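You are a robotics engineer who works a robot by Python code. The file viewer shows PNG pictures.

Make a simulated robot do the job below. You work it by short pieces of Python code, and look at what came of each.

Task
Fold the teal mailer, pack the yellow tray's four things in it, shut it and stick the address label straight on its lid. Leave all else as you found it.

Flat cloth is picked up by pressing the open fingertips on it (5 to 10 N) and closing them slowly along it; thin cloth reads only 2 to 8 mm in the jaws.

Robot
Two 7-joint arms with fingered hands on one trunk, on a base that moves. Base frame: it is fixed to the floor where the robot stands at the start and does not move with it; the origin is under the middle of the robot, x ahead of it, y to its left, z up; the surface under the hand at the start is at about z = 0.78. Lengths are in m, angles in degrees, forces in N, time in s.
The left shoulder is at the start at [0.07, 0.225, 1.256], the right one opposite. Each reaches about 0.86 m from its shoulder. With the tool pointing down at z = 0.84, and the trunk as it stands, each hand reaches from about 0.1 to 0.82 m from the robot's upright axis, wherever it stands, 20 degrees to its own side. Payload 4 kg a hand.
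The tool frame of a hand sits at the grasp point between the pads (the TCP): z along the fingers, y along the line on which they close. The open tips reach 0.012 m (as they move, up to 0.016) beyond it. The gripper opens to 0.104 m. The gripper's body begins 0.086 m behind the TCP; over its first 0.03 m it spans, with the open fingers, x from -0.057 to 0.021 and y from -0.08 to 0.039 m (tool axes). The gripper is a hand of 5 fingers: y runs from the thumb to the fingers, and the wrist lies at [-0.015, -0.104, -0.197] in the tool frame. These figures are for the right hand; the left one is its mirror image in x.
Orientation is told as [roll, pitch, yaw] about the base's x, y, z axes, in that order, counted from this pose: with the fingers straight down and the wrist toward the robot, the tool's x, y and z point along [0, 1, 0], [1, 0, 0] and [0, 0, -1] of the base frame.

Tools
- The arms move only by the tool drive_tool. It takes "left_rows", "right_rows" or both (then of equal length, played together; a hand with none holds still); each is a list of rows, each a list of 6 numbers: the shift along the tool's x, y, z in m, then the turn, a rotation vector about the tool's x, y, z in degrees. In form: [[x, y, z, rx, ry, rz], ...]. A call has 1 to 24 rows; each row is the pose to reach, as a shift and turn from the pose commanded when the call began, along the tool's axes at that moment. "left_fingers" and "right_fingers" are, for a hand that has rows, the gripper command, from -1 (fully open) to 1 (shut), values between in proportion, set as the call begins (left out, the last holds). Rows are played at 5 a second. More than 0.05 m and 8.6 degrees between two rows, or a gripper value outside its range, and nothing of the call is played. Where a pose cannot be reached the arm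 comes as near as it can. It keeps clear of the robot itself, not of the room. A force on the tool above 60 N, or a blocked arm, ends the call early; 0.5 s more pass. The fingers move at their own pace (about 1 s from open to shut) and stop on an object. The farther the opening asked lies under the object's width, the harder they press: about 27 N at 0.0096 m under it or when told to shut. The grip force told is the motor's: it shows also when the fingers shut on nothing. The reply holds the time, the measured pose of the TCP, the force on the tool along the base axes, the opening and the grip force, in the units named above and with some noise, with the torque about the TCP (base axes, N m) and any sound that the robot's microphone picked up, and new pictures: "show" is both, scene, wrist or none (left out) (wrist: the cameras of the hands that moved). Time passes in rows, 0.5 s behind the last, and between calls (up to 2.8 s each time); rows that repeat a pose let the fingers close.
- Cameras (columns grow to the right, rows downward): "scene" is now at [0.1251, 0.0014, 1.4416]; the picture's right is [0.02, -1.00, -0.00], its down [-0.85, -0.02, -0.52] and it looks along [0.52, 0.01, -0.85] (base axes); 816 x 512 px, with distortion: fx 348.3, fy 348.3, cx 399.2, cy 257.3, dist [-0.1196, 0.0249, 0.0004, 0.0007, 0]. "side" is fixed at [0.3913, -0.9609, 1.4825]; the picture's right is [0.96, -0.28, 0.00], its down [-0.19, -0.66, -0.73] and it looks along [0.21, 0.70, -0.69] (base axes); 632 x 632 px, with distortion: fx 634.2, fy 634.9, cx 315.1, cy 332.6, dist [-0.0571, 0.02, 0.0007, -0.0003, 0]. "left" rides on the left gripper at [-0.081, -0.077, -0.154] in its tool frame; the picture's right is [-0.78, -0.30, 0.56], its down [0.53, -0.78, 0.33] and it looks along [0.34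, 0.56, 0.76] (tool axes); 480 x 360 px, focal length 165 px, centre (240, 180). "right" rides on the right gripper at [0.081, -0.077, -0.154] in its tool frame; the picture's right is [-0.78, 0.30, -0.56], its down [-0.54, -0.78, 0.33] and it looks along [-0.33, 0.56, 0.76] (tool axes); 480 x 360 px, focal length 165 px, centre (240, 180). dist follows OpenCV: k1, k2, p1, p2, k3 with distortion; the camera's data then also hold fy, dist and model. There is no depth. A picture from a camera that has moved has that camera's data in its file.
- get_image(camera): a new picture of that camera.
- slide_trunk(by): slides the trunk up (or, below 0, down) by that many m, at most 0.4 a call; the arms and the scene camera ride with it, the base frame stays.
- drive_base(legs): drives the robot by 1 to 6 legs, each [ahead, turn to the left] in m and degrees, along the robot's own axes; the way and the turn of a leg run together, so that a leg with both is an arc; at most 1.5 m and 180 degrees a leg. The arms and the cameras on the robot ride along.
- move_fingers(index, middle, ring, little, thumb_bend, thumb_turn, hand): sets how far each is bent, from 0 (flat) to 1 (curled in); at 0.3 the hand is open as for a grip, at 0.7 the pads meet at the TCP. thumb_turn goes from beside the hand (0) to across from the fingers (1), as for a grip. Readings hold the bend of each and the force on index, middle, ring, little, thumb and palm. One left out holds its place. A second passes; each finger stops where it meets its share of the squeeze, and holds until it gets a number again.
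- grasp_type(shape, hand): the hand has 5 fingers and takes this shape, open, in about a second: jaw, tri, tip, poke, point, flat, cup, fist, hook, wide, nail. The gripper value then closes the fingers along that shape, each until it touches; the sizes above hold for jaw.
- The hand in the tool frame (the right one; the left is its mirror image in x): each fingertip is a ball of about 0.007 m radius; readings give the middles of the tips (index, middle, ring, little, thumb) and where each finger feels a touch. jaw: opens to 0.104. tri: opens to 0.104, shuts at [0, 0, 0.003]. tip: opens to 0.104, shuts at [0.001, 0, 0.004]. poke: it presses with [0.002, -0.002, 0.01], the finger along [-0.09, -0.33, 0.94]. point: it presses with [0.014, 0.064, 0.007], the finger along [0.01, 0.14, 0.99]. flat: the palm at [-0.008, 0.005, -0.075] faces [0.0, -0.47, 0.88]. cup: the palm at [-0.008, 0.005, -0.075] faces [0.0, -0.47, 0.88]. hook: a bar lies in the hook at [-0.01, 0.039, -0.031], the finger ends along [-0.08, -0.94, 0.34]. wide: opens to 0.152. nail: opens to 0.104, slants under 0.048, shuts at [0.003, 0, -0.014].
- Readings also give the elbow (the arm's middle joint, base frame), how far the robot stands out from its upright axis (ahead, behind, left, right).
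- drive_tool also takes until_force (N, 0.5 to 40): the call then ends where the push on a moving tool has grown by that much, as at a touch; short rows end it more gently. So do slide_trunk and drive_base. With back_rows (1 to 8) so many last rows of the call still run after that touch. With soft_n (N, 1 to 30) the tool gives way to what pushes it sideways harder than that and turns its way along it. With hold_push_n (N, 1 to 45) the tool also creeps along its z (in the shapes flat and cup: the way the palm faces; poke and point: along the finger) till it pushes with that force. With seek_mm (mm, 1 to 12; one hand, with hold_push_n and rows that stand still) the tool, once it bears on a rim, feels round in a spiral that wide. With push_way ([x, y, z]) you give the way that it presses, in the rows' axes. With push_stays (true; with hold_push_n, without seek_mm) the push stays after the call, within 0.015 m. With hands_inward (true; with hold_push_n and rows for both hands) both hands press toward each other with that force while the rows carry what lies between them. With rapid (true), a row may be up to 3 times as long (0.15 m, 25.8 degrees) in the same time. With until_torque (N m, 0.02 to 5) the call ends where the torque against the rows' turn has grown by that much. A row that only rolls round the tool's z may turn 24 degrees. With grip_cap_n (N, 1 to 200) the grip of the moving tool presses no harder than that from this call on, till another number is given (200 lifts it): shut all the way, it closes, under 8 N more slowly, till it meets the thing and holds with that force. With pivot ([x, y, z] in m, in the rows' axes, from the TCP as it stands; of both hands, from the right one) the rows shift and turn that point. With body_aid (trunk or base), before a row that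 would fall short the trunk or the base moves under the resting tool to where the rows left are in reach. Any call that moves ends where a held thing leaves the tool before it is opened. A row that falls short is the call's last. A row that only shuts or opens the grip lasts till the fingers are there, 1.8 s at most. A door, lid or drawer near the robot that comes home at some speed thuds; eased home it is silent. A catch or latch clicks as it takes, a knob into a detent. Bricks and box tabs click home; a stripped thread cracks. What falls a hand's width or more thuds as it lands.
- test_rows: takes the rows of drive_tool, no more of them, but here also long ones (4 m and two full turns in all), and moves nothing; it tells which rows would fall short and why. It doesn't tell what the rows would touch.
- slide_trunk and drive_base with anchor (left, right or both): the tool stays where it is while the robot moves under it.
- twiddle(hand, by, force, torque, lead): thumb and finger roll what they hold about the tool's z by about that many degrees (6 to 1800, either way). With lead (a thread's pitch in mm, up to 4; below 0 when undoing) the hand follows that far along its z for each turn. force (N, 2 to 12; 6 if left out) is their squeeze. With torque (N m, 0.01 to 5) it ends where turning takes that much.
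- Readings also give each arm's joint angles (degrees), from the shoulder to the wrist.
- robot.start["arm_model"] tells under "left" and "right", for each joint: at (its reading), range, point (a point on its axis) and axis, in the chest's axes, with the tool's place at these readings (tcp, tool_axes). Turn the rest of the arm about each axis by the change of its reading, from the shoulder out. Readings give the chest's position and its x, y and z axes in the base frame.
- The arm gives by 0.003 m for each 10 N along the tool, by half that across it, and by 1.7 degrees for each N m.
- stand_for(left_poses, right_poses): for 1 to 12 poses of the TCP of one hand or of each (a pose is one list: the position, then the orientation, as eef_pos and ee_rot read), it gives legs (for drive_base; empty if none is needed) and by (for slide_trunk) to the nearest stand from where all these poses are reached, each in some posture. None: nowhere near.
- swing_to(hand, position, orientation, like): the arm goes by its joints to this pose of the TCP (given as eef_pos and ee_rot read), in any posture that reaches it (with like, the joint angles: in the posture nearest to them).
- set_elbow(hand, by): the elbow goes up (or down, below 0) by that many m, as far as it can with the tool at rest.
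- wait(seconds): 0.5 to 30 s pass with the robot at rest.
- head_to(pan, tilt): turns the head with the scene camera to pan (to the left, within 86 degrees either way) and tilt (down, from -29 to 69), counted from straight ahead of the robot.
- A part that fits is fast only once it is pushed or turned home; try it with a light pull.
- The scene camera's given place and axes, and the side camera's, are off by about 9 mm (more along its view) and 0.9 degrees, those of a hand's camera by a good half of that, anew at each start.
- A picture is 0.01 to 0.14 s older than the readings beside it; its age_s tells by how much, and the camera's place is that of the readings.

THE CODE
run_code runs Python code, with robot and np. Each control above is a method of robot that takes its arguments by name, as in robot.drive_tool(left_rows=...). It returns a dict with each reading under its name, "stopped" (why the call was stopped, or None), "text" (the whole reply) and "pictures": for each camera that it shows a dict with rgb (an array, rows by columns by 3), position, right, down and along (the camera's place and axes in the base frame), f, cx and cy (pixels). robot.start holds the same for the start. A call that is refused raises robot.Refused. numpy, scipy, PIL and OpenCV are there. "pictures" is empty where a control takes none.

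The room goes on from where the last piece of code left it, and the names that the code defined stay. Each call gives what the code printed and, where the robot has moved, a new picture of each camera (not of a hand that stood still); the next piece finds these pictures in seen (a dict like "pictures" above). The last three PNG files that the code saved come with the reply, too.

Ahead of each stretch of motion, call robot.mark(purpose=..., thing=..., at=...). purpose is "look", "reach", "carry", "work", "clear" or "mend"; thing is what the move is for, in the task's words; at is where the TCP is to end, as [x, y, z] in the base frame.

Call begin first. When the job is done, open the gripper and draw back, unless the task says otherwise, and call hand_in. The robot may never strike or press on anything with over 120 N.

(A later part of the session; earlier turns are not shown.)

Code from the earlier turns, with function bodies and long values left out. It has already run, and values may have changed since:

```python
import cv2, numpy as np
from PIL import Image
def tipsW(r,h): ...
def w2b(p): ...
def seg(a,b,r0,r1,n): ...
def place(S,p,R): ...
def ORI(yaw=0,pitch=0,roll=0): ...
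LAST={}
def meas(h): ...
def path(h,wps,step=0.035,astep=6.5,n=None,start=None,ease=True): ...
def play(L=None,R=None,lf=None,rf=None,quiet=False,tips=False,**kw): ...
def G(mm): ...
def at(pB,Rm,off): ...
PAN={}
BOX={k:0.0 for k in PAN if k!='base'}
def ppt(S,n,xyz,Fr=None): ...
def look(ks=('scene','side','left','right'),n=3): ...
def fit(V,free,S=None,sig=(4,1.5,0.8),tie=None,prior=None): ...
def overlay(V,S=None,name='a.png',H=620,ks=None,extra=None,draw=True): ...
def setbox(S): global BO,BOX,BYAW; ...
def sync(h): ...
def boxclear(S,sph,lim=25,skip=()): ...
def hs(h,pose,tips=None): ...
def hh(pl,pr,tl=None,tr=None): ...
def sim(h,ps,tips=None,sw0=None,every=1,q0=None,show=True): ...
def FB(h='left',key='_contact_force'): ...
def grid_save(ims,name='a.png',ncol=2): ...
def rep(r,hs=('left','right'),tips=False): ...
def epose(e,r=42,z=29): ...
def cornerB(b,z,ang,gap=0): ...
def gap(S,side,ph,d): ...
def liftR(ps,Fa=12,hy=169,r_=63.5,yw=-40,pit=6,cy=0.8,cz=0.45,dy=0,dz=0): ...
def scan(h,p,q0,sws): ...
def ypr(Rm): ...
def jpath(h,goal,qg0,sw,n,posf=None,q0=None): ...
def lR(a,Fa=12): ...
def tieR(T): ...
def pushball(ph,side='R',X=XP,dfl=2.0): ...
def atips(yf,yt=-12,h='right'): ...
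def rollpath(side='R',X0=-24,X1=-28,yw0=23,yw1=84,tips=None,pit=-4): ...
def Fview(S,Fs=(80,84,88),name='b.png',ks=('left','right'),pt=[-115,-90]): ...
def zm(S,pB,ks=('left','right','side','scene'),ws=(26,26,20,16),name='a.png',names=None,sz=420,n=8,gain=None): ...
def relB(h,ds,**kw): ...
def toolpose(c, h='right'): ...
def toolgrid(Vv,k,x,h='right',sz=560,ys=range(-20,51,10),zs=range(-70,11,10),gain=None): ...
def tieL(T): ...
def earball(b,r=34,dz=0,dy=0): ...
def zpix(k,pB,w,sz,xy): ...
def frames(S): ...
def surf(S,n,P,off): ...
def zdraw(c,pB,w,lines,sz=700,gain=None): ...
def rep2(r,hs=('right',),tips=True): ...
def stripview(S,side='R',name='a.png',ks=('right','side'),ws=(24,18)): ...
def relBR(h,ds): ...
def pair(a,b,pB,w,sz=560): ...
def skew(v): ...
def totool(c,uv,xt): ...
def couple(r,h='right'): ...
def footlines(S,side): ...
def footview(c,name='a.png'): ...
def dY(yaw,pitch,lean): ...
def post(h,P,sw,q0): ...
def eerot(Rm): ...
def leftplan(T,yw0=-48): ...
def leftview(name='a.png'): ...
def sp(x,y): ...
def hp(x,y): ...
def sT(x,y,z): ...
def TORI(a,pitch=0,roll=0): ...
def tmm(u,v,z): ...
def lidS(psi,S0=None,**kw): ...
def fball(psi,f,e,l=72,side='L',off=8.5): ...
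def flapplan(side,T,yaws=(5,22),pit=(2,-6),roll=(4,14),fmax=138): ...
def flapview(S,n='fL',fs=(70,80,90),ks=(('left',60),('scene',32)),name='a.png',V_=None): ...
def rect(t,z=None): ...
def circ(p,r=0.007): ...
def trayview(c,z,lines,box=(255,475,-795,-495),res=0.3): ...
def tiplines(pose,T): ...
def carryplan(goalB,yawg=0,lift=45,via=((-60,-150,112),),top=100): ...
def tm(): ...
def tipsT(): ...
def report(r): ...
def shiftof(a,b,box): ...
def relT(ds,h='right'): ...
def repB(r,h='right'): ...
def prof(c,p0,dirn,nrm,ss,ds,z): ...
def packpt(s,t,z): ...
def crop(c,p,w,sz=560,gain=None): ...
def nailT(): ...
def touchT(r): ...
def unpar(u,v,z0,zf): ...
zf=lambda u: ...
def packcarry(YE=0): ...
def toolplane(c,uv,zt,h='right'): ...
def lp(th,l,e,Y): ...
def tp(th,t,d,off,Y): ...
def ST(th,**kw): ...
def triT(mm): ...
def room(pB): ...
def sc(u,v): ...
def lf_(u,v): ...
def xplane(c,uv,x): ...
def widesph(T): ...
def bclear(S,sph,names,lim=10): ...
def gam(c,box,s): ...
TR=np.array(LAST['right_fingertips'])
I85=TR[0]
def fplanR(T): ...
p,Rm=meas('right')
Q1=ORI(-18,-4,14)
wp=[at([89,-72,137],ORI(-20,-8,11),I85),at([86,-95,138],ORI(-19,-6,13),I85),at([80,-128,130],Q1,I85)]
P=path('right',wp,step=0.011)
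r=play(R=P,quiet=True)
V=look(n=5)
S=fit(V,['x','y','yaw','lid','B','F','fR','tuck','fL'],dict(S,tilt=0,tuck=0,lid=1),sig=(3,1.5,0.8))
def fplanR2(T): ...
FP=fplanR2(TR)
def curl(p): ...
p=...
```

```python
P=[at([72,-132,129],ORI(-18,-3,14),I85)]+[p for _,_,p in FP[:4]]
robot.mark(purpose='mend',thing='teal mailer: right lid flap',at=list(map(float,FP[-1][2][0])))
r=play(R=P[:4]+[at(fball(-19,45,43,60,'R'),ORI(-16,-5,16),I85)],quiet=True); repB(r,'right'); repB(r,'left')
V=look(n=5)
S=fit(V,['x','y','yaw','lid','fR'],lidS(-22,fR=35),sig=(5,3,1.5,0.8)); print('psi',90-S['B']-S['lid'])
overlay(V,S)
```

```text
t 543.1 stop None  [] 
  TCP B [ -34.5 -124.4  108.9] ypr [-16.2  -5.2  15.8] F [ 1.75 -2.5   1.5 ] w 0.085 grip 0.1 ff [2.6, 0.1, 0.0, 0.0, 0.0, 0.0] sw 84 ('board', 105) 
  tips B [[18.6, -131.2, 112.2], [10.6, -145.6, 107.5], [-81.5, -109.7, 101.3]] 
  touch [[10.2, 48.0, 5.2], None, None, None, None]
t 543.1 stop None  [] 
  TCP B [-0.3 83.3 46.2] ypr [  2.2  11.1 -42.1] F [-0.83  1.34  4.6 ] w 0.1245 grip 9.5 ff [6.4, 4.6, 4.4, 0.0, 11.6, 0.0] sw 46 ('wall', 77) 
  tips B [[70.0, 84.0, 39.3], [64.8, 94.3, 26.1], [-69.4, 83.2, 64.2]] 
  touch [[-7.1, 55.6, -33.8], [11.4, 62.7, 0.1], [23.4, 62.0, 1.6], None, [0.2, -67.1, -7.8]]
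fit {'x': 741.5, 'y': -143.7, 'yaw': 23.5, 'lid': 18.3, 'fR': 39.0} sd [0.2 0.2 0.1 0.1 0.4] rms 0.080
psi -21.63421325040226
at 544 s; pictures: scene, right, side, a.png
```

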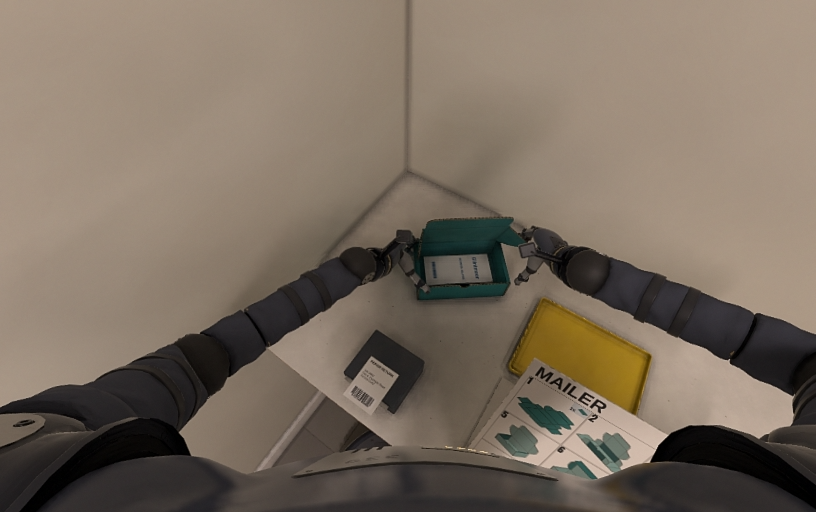

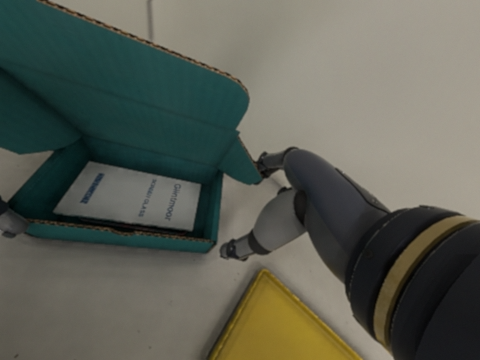

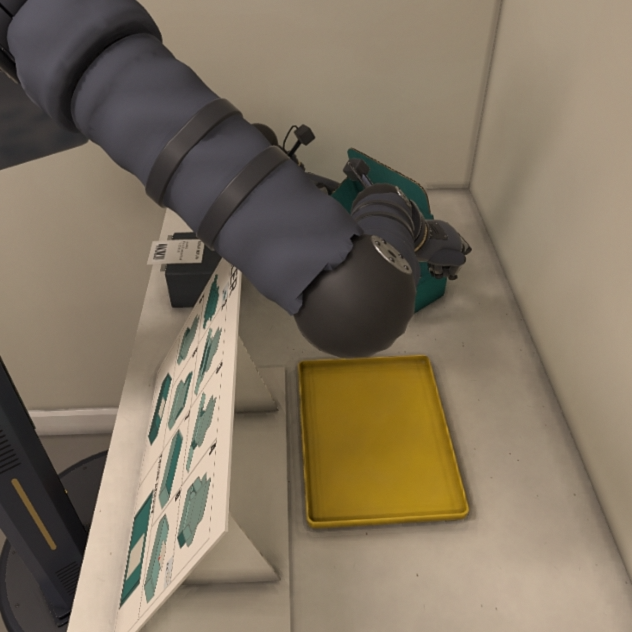

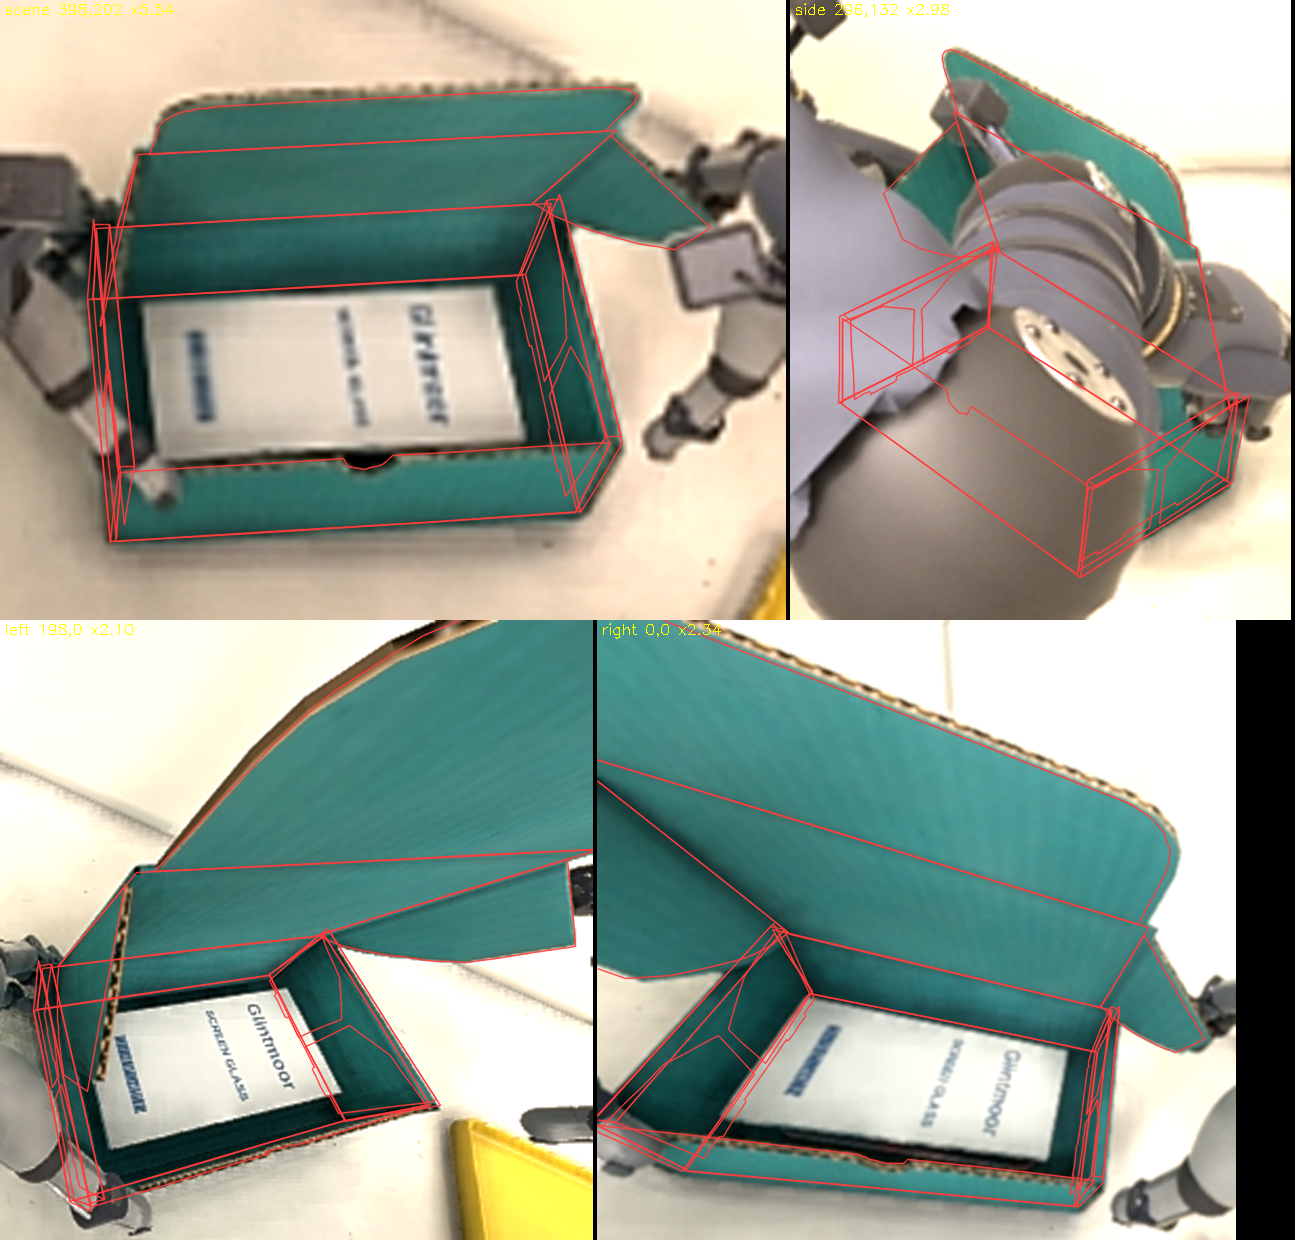

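```python
setbox(dict(S,x=742.5,y=-143.4))
FP=[]
for f,psi,e,l,o in ((56,-19,42,60,(-15,-5,17)),(73,-15,41,61,(-14,-5,19)),(90,-8,40,62,(-14,-5,20)),(107,1,39,63,(-15,-6,19)),(123,9,38,64,(-17,-7,17)),(137,16,38,65,(-18,-8,15))):
    FP.append((f,psi,at(fball(psi,f,e,l,'R'),ORI(*o),I85)))
for f,psi,p in FP: print(f,np.round(w2b(p[0]+p[1]@I85)),boxclear(lidS(psi,fR=f),hs('right',p,TR),14),boxclear(lidS(psi-15,fR=f-10),hs('right',p,TR),14,skip=('fR',)),hh(meas('left'),p,None,TR)[0])
robot.mark(purpose='work',thing='teal mailer: right lid flap',at=list(map(float,FP[-1][2][0])))
r=play(R=[p for _,_,p in FP],until_force=8,quiet=True); repB(r,'right'); repB(r,'left')
V=look(n=5)
S=fit(V,['x','y','yaw','lid','fL'],lidS(15,fR=135,fL=80),sig=(5,3,1.5,0.8)); print('psi',90-S['B']-S['lid'])
overlay(V,S)
```

```text
56 [  10. -122.  111.] {'fR': (1, 'idxtip')} {} 169
73 [   7. -111.  114.] {'fR': (0, 'idxtip')} {} 168
90 [  10. -100.  120.] {'fR': (1, 'idxtip')} {'lid': (13, 'idx')} 158
107 [ 19. -88. 128.] {'fR': (1, 'idxtip')} {'lid': (9, 'idx'), 'tuck': (13, 'idx')} 146
123 [ 32. -77. 133.] {'fR': (0, 'idxtip')} {'lid': (10, 'idx'), 'tuck': (12, 'idx')} 122
137 [ 45. -69. 136.] {'fR': (1, 'idxtip')} {'lid': (6, 'idxtip'), 'tuck': (13, 'idx')} 102
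t 547.5 stop None  [] 
  TCP B [ -4.9 -63.6 128.8] ypr [-18.4  -7.7  15. ] F [-0.52 -1.19 -0.5 ] w 0.0861 grip 0.1 ff [1.7, 0.1, 0.1, 0.0, 0.0, 0.1] sw 72 ('board', 92) 
  tips B [[44.2, -69.6, 133.1], [40.3, -86.9, 130.2], [-50.9, -47.3, 119.0]] 
  touch [[13.3, 53.3, 11.0], None, None, None, None]
t 547.5 stop None  [] 
  TCP B [ 1.2 85.  46.2] ypr [  2.7  10.7 -41.9] F [1.25 1.86 4.3 ] w 0.1251 grip 8.1 ff [5.0, 2.8, 5.1, 0.1, 6.8, 0.1] sw 45 ('wall', 79) 
  tips B [[71.6, 86.9, 39.5], [65.4, 96.2, 27.9], [-69.2, 84.0, 66.5]] 
  touch [[-7.0, 55.3, -33.3], [11.4, 62.1, 0.1], [24.7, 61.8, 1.5], None, [-1.0, -67.3, -6.8]]
fit {'x': 744.4, 'y': -143.0, 'yaw': 24.5, 'lid': -14.8, 'fL': 81.9} sd [0.1 0.1 0.1 0.1 0.7] rms 0.081
psi 11.39476031316598
at 547 s; pictures: scene, right, side, a.png
```

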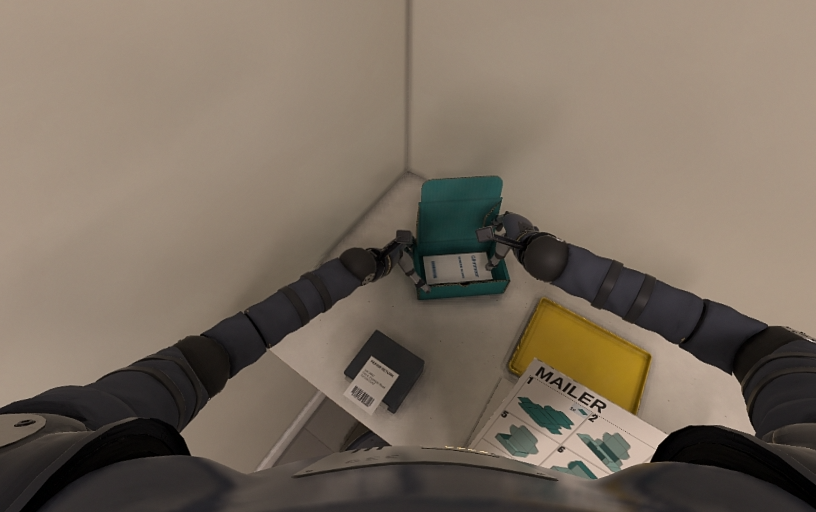

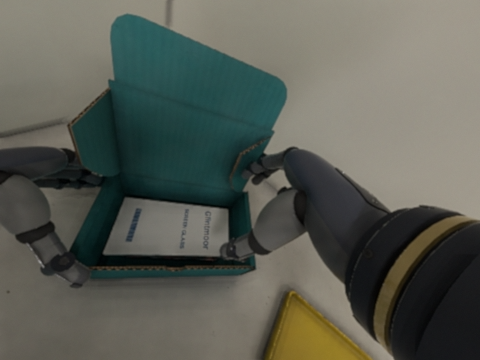

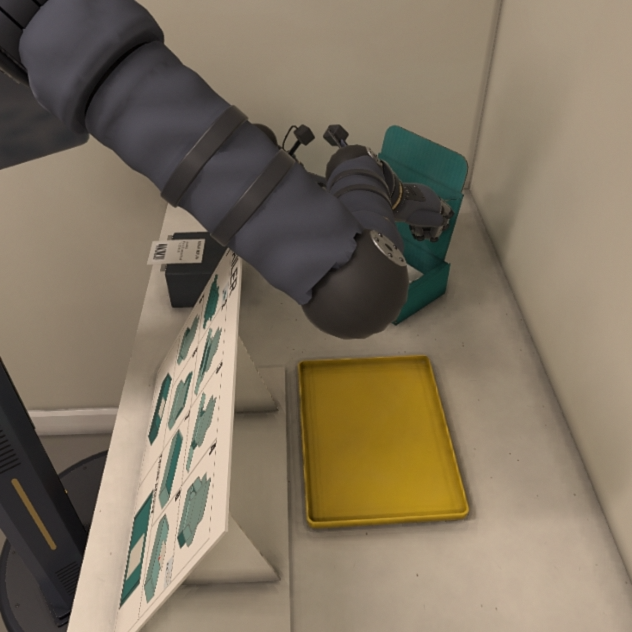

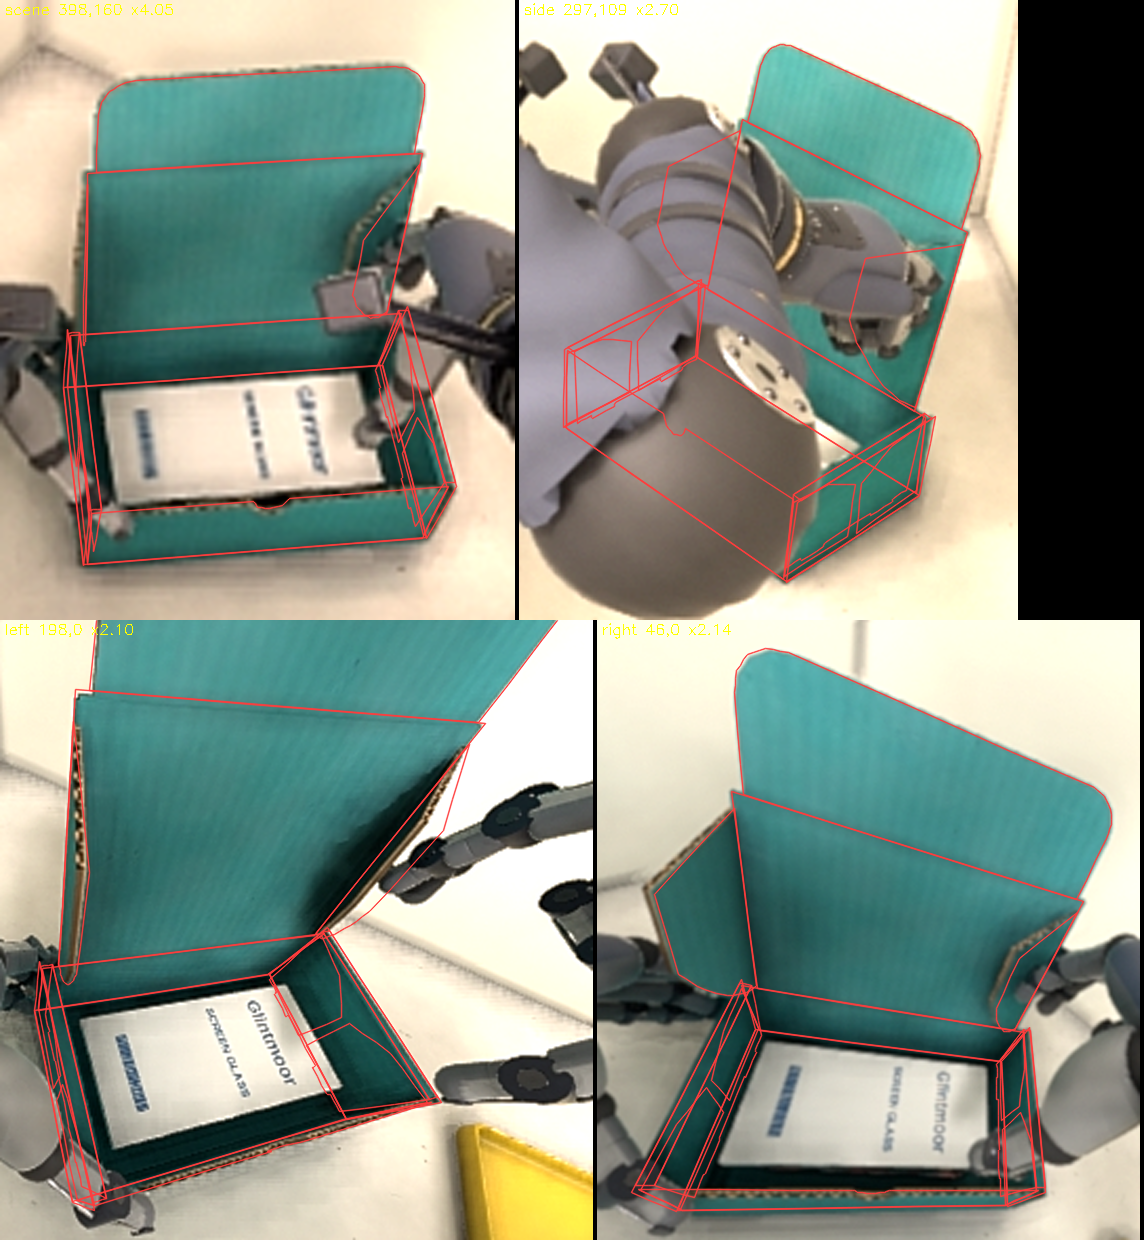

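```python
setbox(dict(S,fL=80))
P=[at(fball(psi,f,e,65,'R',10),ORI(*o),I85) for f,psi,e,o in ((160,14,39,(-18,-9,14)),(174,17,40,(-18,-10,13)))]
for p in P: print(np.round(w2b(p[0]+p[1]@I85)),boxclear(lidS(16,fR=172),hs('right',p,TR),14),hh(meas('left'),p,None,TR)[0])
print(np.round(w2b(tipsW(LAST,'right'))[0]))
robot.mark(purpose='work',thing='teal mailer: right lid flap',at=list(map(float,P[-1][0])))
r=play(R=P,quiet=True); repB(r,'right')
V=look(n=5)
S=fit(V,['x','y','yaw','lid'],lidS(15,fR=170),sig=(3,1.5,0.8)); print('psi',90-S['B']-S['lid'])
ims=[zdraw(V[k],(70,-70,135),w,[(ppt(dict(S,fR=f),'fR',PAN['fR'][3]),col) for f,col in ((150,(0,128,255)),(160,(255,255,0)),(170,(255,0,0)))],sz=560) for k,w in (('left',65),('right',60))]
Image.fromarray(np.vstack([i[:555,:1110] for i in ims])).save('a.png')
```

```text
[ 51. -58. 133.] {'fR': (12, 'idxtip')} 86
[ 63. -52. 131.] {'lid': (5, 'idxtip'), 'fR': (-1, 'idxtip')} 73
[ 41. -70. 133.]
t 548.3 stop None  [] 
  TCP B [ 13.2 -47.  123. ] ypr [-18.   -9.9  13.1] F [-2.11 -1.02  0.6 ] w 0.0852 grip 0.0 ff [1.9, 0.0, 0.0, 0.1, 0.1, 0.0] sw 70 ('board', 87) 
  tips B [[63.0, -52.7, 130.0], [58.4, -70.1, 126.5], [-32.6, -31.2, 111.3]] 
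  touch [[12.8, 54.7, 9.9], None, None, None, None]
fit {'x': 743.9, 'y': -142.4, 'yaw': 24.5, 'lid': -20.3} sd [0.2 0.1 0.1 0.1] rms 0.070
psi 16.873134665378807
at 548 s; pictures: scene, right, side, a.png
```

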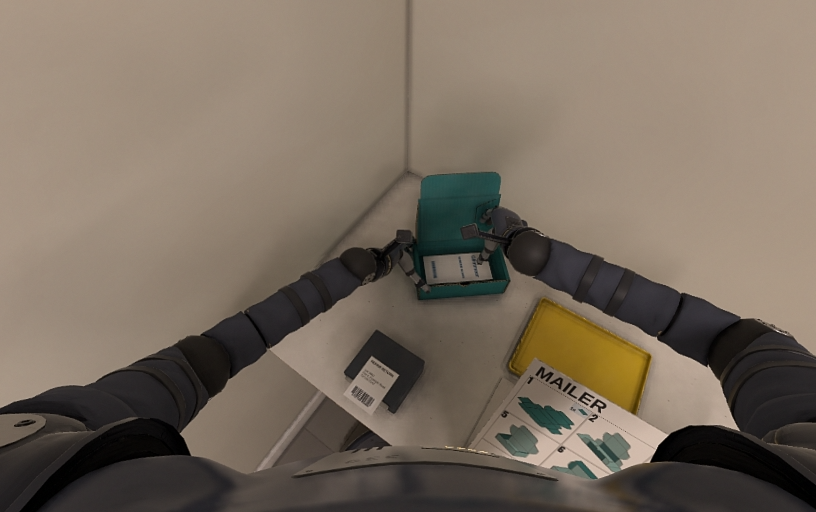

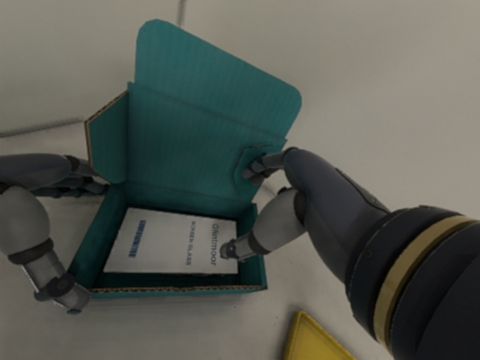

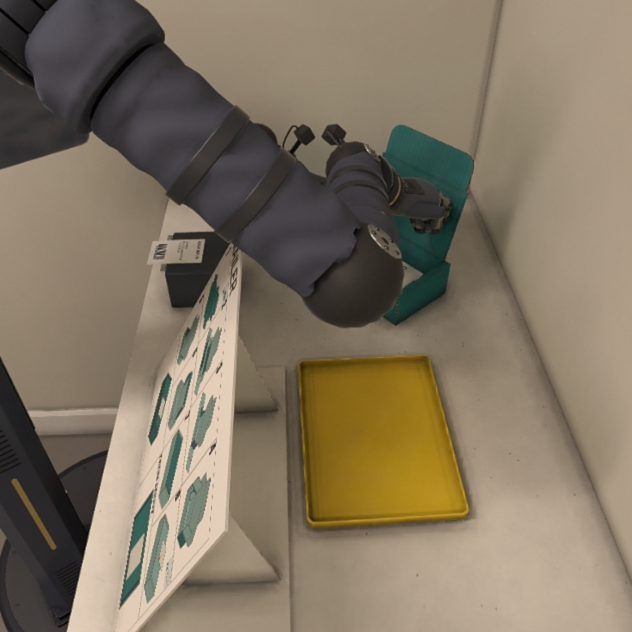

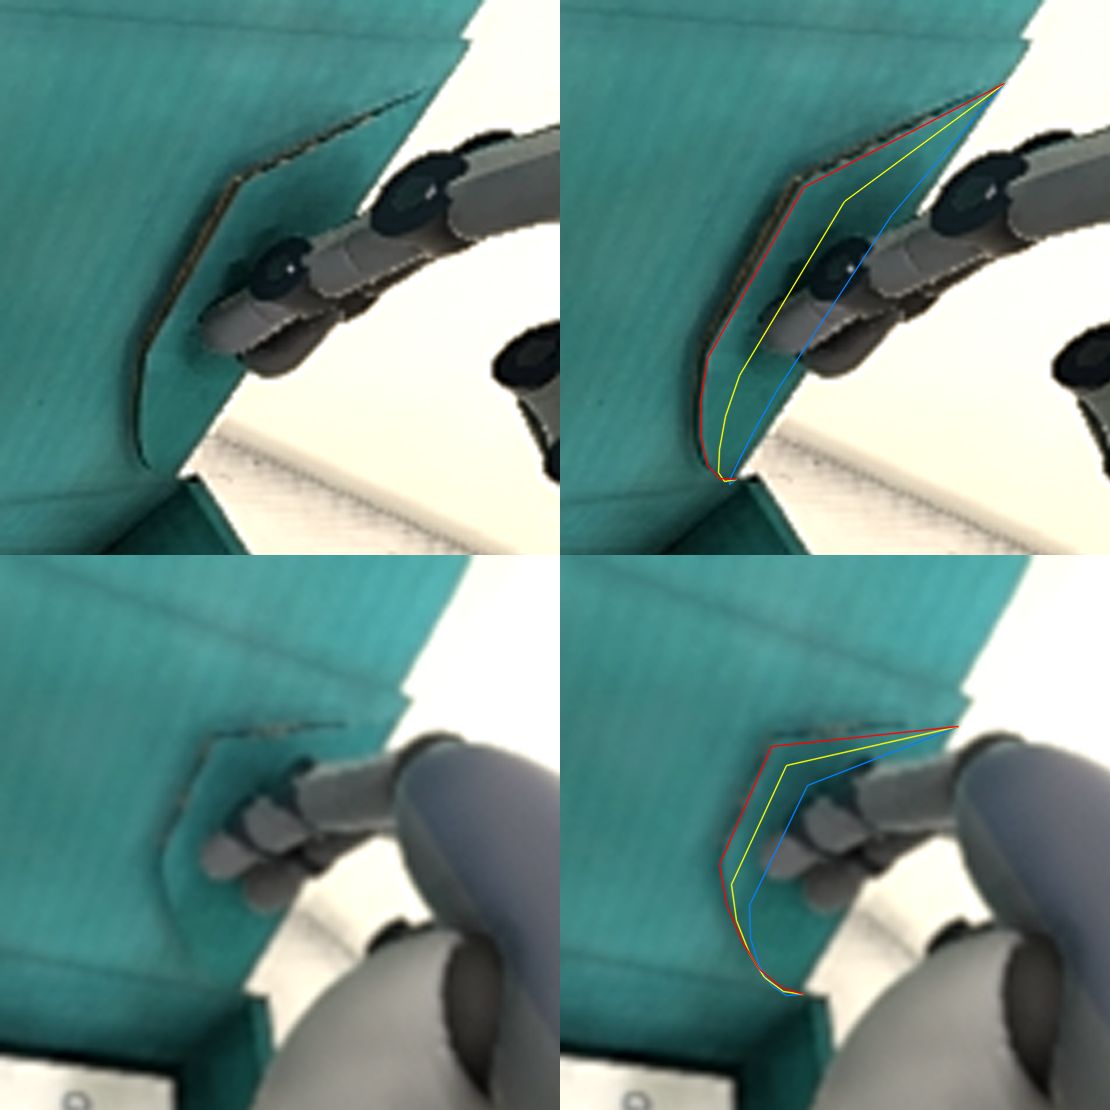

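```python
setbox(dict(S,fR=85)); HX=float(w2b(ppt(BOX,'lid',[[124.5,0,0]])[0])[0]); print(HX)
Y0=-35; RO=14; PZ=np.array([0,0,0.0035])
T50=triT(50)
rel=[at(fball(8,140,40,68,'R',10),ORI(-17,-7,15),I85),at(fball(2,105,42,76,'R',10),ORI(-15,-5,19),I85),at(fball(0,76,46,92,'R',13),ORI(-13,-4,19),I85)]
up=[at([10,-108,205],ORI(-9,-3,16),I85),at([30,-70,257],ORI(-3,0,RO),I85),at([HX+1,Y0,262],ORI(0,0,RO),PZ)]
P=path('right',rel+up,step=0.026)
o=sim('right',P,TR,every=2)
for p in P: print(np.round(w2b(p[0]+p[1]@I85)),boxclear(lidS(1,fR=85),hs('right',p,TR),14),hh(meas('left'),p,None,TR)[0])
PIN=at(tp(90,0,30,0,Y0),ORI(0,0,RO),PZ)
FO=[(th,t,at(tp(th,t,30,0,Y0),ORI(0,pi,RO),PZ)) for th,t,pi in ((92,14,-22),(95,33,-40),(99,55,-50),(103,78,-55),(106,98,-57))]
P2=path('right',[PIN]+[p for _,_,p in FO],start=P[-1])
o2=sim('right',P2,triT(3),every=2,q0=o[-1][1])
for th,t,p in FO: print(th,t,np.round(w2b(p[0])),boxclear(ST(th,tuck=t,fR=85),hs('right',p,triT(3)),14),hh(meas('left'),p,None,triT(3)))
```

```text
57.78409893489705
   0 [ -4. -53. 128.] e0.000 q [34, 44, -67, 103, 5, -55, 88] sw71 arm ('board', 90) hand ('board', 107)
   2 [-29. -79. 136.] e0.000 q [33, 52, -66, 107, 12, -48, 87] sw78 arm ('board', 104) hand ('board', 110)
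   4 [ -35. -113.  157.] e0.000 q [37, 60, -67, 108, 23, -41, 80] sw85 arm ('board', 136) hand ('back', 116)
   6 [ -41. -110.  209.] e0.000 q [44, 63, -68, 115, 33, -47, 72] sw85 arm ('board', 167) hand ('back', 123)
   8 [-25. -84. 255.] e0.000 q [53, 60, -68, 115, 45, -55, 64] sw81 arm ('board', 178) hand ('back', 124)
   10 [  1. -61. 263.] e0.000 q [56, 54, -69, 110, 47, -58, 60] sw78 arm ('board', 176) hand ('back', 117)
   12 [ 38. -44. 265.] e0.000 q [59, 47, -69, 102, 49, -58, 56] sw75 arm ('back', 172) hand ('back', 98)
   13 [ 59. -36. 265.] e0.000 q [61, 44, -69, 97, 51, -57, 53] sw74 arm ('back', 160) hand ('back', 87)
[ 47. -58. 134.] {'lid': (4, 'idxtip'), 'tuck': (13, 'idx'), 'fR': (-9, 'ring')} 90
[ 33. -68. 137.] {'fR': (-9, 'mid')} 110
[ 21. -83. 140.] {'fR': (-3, 'midtip')} 140
[  15. -102.  146.] {'fR': (-1, 'idxtip')} 169
[  16. -114.  160.] {'fR': (11, 'idxtip')} 188
[  12. -111.  184.] {} 198
[  10. -107.  210.] {} 208
[ 16. -95. 235.] {} 197
[ 26. -77. 254.] {} 182
[ 36. -63. 259.] {} 170
[ 51. -52. 261.] {'tuck': (13, 'midtip')} 160
[ 69. -43. 262.] {'tuck': (12, 'midtip')} 153
[ 88. -34. 263.] {} 148
[109. -26. 263.] {} 147
   0 [ 58. -36. 236.] e0.000 q [58, 43, -70, 95, 48, -54, 54] sw75 arm ('back', 160) hand ('back', 87)
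   2 [ 57. -36. 217.] e0.000 q [54, 44, -70, 96, 40, -49, 57] sw75 arm ('board', 157) hand ('back', 92)
   4 [ 56. -36. 217.] e0.000 q [47, 46, -68, 101, 22, -43, 66] sw74 arm ('board', 140) hand ('back', 104)
   6 [ 54. -36. 216.] e0.000 q [36, 46, -61, 103, -1, -36, 77] sw70 arm ('board', 106) hand ('back', 118)
   8 [ 52. -36. 213.] e0.000 q [23, 42, -51, 102, -27, -29, 87] sw62 arm ('board', 50) hand ('board', 114)
   10 [ 52. -36. 207.] e0.000 q [10, 32, -35, 97, -56, -17, 98] sw46 arm ('board', -26) hand ('board', 101)
   12 [ 58. -36. 185.] e0.000 q [1, -6, 8, 87, -78, 25, 80] sw-9 arm ('board', -46) hand ('board', 115)
92 14 [ 54. -36. 216.] {'tuck': (0, 'thtip')} (131, 'cam', 'cam')
95 33 [ 52. -36. 213.] {'tuck': (0, 'thtip')} (115, 'cam', 'cam')
99 55 [ 52. -36. 206.] {'tuck': (0, 'thtip')} (111, 'cam', 'cam')
103 78 [ 55. -36. 196.] {'tuck': (0, 'thtip')} (111, 'cam', 'cam')
106 98 [ 58. -36. 185.] {'tuck': (-2, 'thumb')} (111, 'cam', 'cam')
at 548 s; pictures: none, as the robot has not moved
```

```python
for RO in (0,-10):
  for Y0 in (-25,-50):
    up=[at([10,-108,205],ORI(-9,-3,13),I85),at([30,-75,260],ORI(-3,0,RO+4),I85),at([HX+1,Y0,264],ORI(0,0,RO),PZ)]
    P=path('right',rel+up,step=0.026)
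    o=sim('right',P,TR,show=False)
    PIN=at(tp(90,0,30,0,Y0),ORI(0,0,RO),PZ)
    FO=[(th,t,at(tp(th,t,30,0,Y0),ORI(0,pi,RO),PZ)) for th,t,pi in ((92,14,-21),(95,33,-37),(99,55,-45),(103,75,-50),(106,92,-53))]
    P2=path('right',[PIN]+[p for _,_,p in FO],start=P[-1])
    print('RO',RO,'Y0',Y0)
    o2=sim('right',P2,triT(3),q0=o[-1][1],show=False)
    print([(int(x[2]),x[3]['board']) for x in o2],np.round(o2[-1][1]), [hh(meas('left'),p,None,triT(3))[0] for _,_,p in FO])
```

```text
RO 0 Y0 -25
[(73, 167), (73, 161), (74, 157), (74, 151), (73, 143), (73, 130), (72, 109), (71, 90), (70, 73), (69, 60), (68, 51), (67, 43)] [ 30.  36. -71.  93. -62. -52. 111.] [86, 68, 62, 59, 59]
RO 0 Y0 -50
[(74, 169), (75, 164), (75, 160), (75, 154), (75, 146), (74, 134), (73, 118), (72, 99), (71, 83), (69, 69), (68, 56), (67, 44)] [ 26.  38. -65.  93. -64. -48. 113.] [102, 86, 81, 78, 78]
RO -10 Y0 -25
[(73, 167), (73, 161), (74, 157), (74, 152), (74, 143), (74, 124), (74, 105), (73, 86), (73, 69), (73, 55), (73, 47), (73, 42)] [ 39.  33. -84.  92. -54. -69. 106.] [57, 38, 32, 31, 33]
RO -10 Y0 -50
[(74, 169), (74, 163), (75, 160), (75, 155), (75, 148), (75, 131), (75, 110), (74, 90), (74, 74), (74, 61), (74, 53), (73, 50)] [ 36.  36. -80.  93. -55. -65. 106.] [71, 54, 50, 49, 50]
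at 548 s; pictures: none, as the robot has not moved
```

```python
RO=0; Y0=-45
up=[at([10,-110,205],ORI(-9,-3,13),I85),at([40,-80,263],ORI(-3,0,4),I85),at([HX+2,Y0,267],ORI(0,0,RO),PZ)]
P=path('right',rel+up,step=0.026)
for p in P[5:]: print(np.round(w2b(p[0]+p[1]@I85)),boxclear(lidS(1,fR=85),hs('right',p,TR),14),boxclear(lidS(-5,fR=85),hs('right',p,TR),14))
robot.mark(purpose='reach',thing='teal mailer: tuck flap of the lid',at=list(map(float,P[-1][0])))
r=play(R=P,quiet=True); repB(r,'right'); repB(r,'left')
V=look(n=6)
S=fit(V,['x','y','yaw','lid','fR','fL','tuck'],lidS(2,fR=85),sig=(4,2,1.0)); print('psi',90-S['B']-S['lid'])
overlay(V,S)
flapview(S,'fR',fs=(75,85,95),ks=(('right',70),('scene',32)),name='b.png')
```

```text
[  12. -112.  183.] {} {}
[  10. -110.  209.] {} {}
[  17. -102.  235.] {} {}
[ 30. -89. 256.] {} {}
[ 43. -78. 263.] {} {}
[ 57. -67. 265.] {} {}
[ 74. -57. 266.] {} {}
[ 91. -46. 266.] {} {}
[110. -36. 266.] {} {}
t 551.6 stop None  [] 
  TCP B [ 60.7 -45.5 270.1] ypr [-0.3  0.3  0.1] F [ 0.15  0.81 -0.4 ] w 0.0856 grip 0.1 ff [0.0, 0.0, 0.0, 0.0, 0.0, 0.1] sw 75 ('board', 180) 
  tips B [[110.4, -36.4, 266.1], [110.7, -54.7, 266.6], [11.0, -45.1, 267.1]] 
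  touch []
t 551.6 stop None  [] 
  TCP B [ 0.4 83.9 45.3] ypr [  1.8  11.1 -42.1] F [0.32 0.95 5.3 ] w 0.126 grip 9.1 ff [3.7, 4.7, 4.4, 0.0, 8.9, 0.1] sw 45 ('wall', 79) 
  tips B [[69.6, 84.3, 39.4], [65.8, 94.5, 26.6], [-68.9, 84.1, 64.6]] 
  touch [[-7.9, 56.4, -34.0], [11.2, 63.4, 0.3], [23.9, 62.5, 2.0], None, [-0.3, -67.1, -7.1]]
fit {'x': 744.9, 'y': -143.0, 'yaw': 24.0, 'lid': -6.2, 'fR': 91.5, 'fL': 82.7, 'tuck': -1.4} sd [0.2 0.2 0.1 0.1 0.9 1.8 0.8] rms 0.055
psi 2.8155753475473
at 552 s; pictures: scene, right, side, a.png, b.png
```

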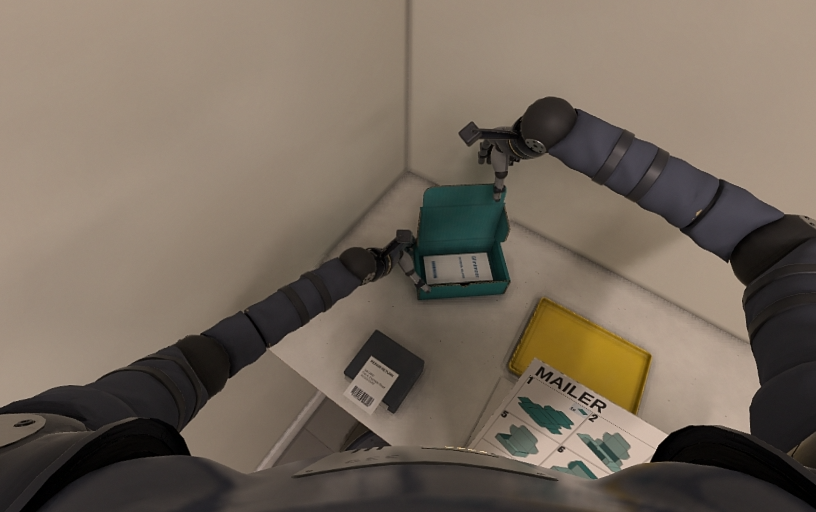

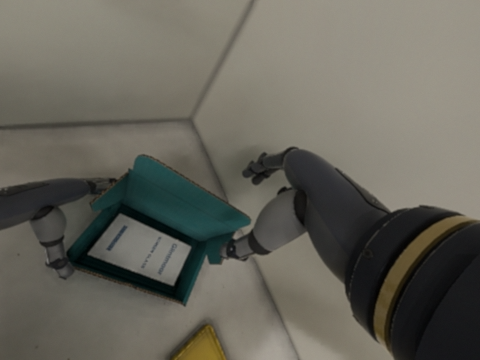

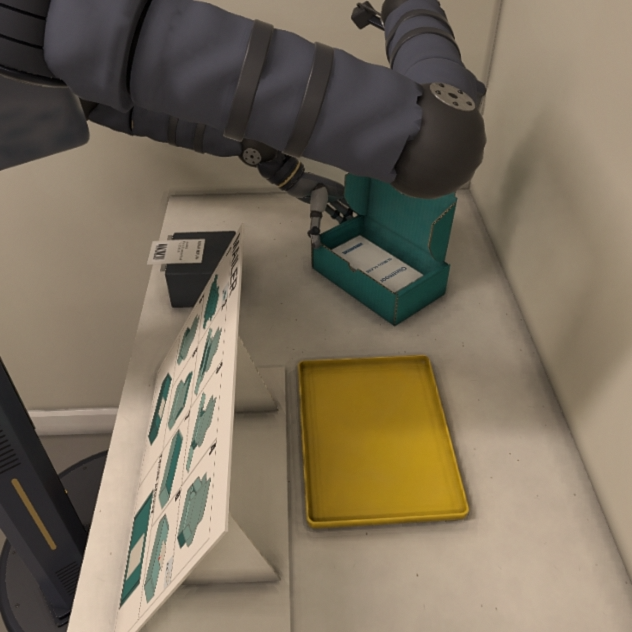

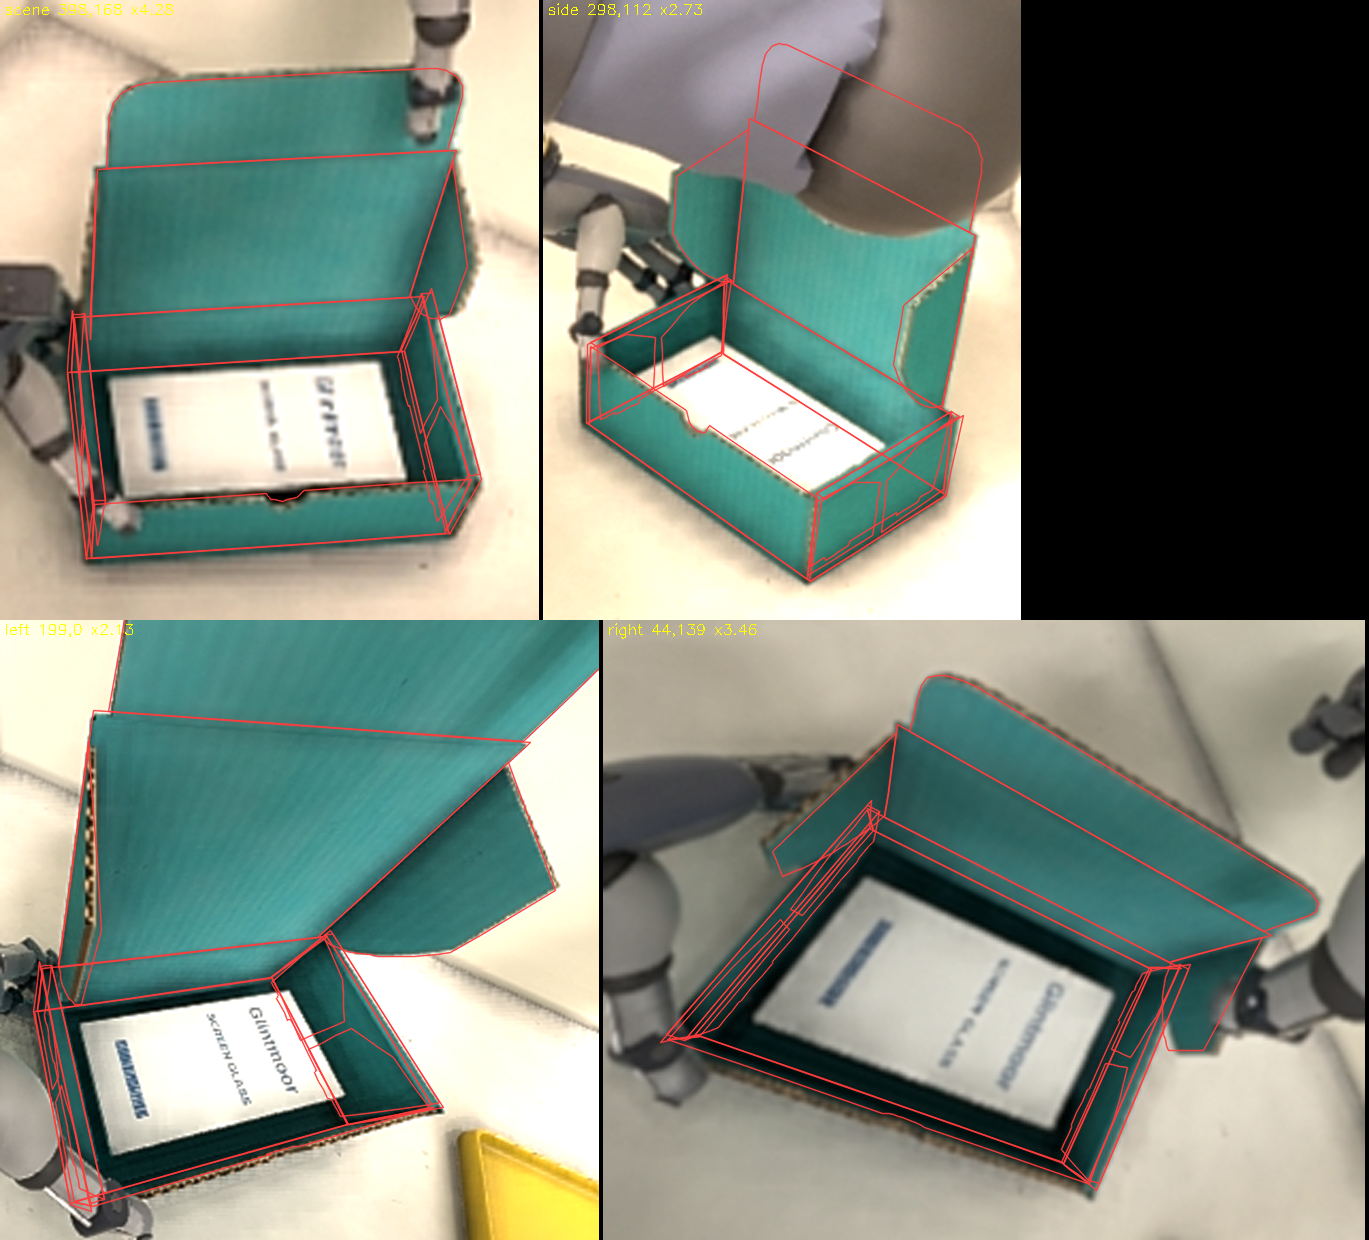

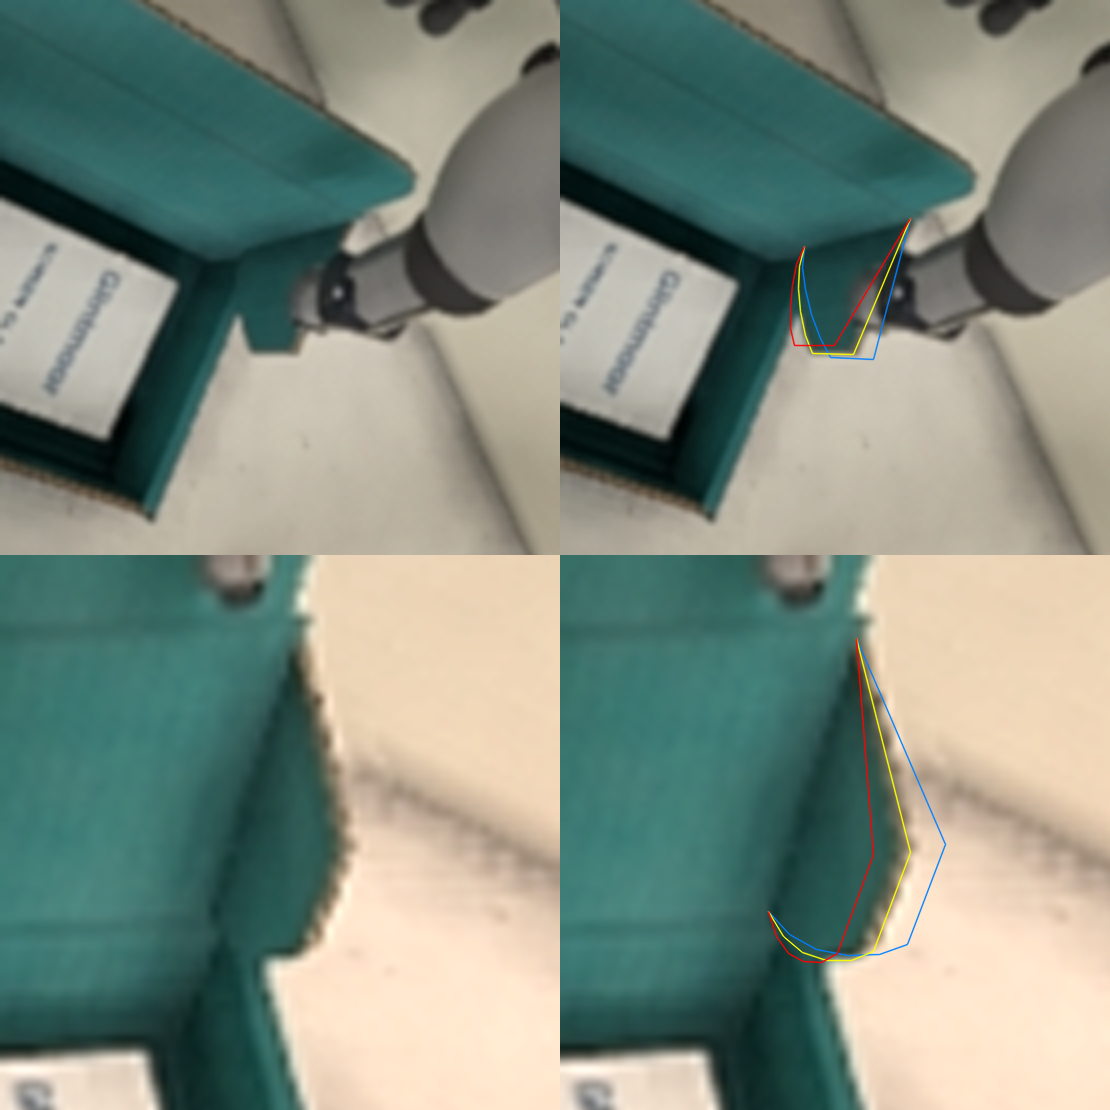

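```python
setbox(dict(S,fR=87,fL=79,tuck=0)); HX=float(w2b(ppt(BOX,'lid',[[124.5,0,0]])[0])[0]); sync('right')
PIN=at(tp(92.8,-1,30,0,Y0),ORI(0,2,0),PZ); print(np.round(w2b(PIN[0]),1))
robot.mark(purpose='reach',thing='teal mailer: tuck flap of the lid',at=list(map(float,PIN[0])))
r=play(R=path('right',[PIN],n=3),rf=G(34),grip_cap_n=20,quiet=True); print(r['stopped'],FB('right'))
if not r['stopped']:
    r=robot.drive_tool(right_rows=[[0]*6],right_fingers=1.0,grip_cap_n=20); repB(r,'right')
    V=look(n=4)
    S=fit(V,['x','y','yaw','lid','tuck'],BOX,sig=(3,1.5,1.0)); print('psi',90-S['B']-S['lid'])
    overlay(V,S)
```

```text
[ 65.7 -45.  217.3]
None [-0.73  0.32  0.1 ]
t 555.0 stop None  [] 
  TCP B [ 66.1 -44.1 215.8] ypr [0.3 1.8 0.2] F [-0.87  0.5  -0.2 ] w 0.0013 grip 20.2 ff [4.9, 4.8, 0.0, 0.0, 9.9, 0.0] sw 75 ('board', 165) 
  tips B [[71.8, -36.2, 211.3], [72.2, -53.0, 212.3], [58.4, -44.4, 214.2]] 
  touch [[8.2, 0.7, 4.5], [-8.9, 1.0, 2.4], None, None, [-0.2, -1.7, 3.9]]
fit {'x': 744.8, 'y': -142.8, 'yaw': 23.6, 'lid': -5.7, 'tuck': 1.8} sd [0.2 0.2 0.1 0.1 0.4] rms 0.055
psi 2.365577690558026
at 555 s; pictures: scene, right, side, a.png
```

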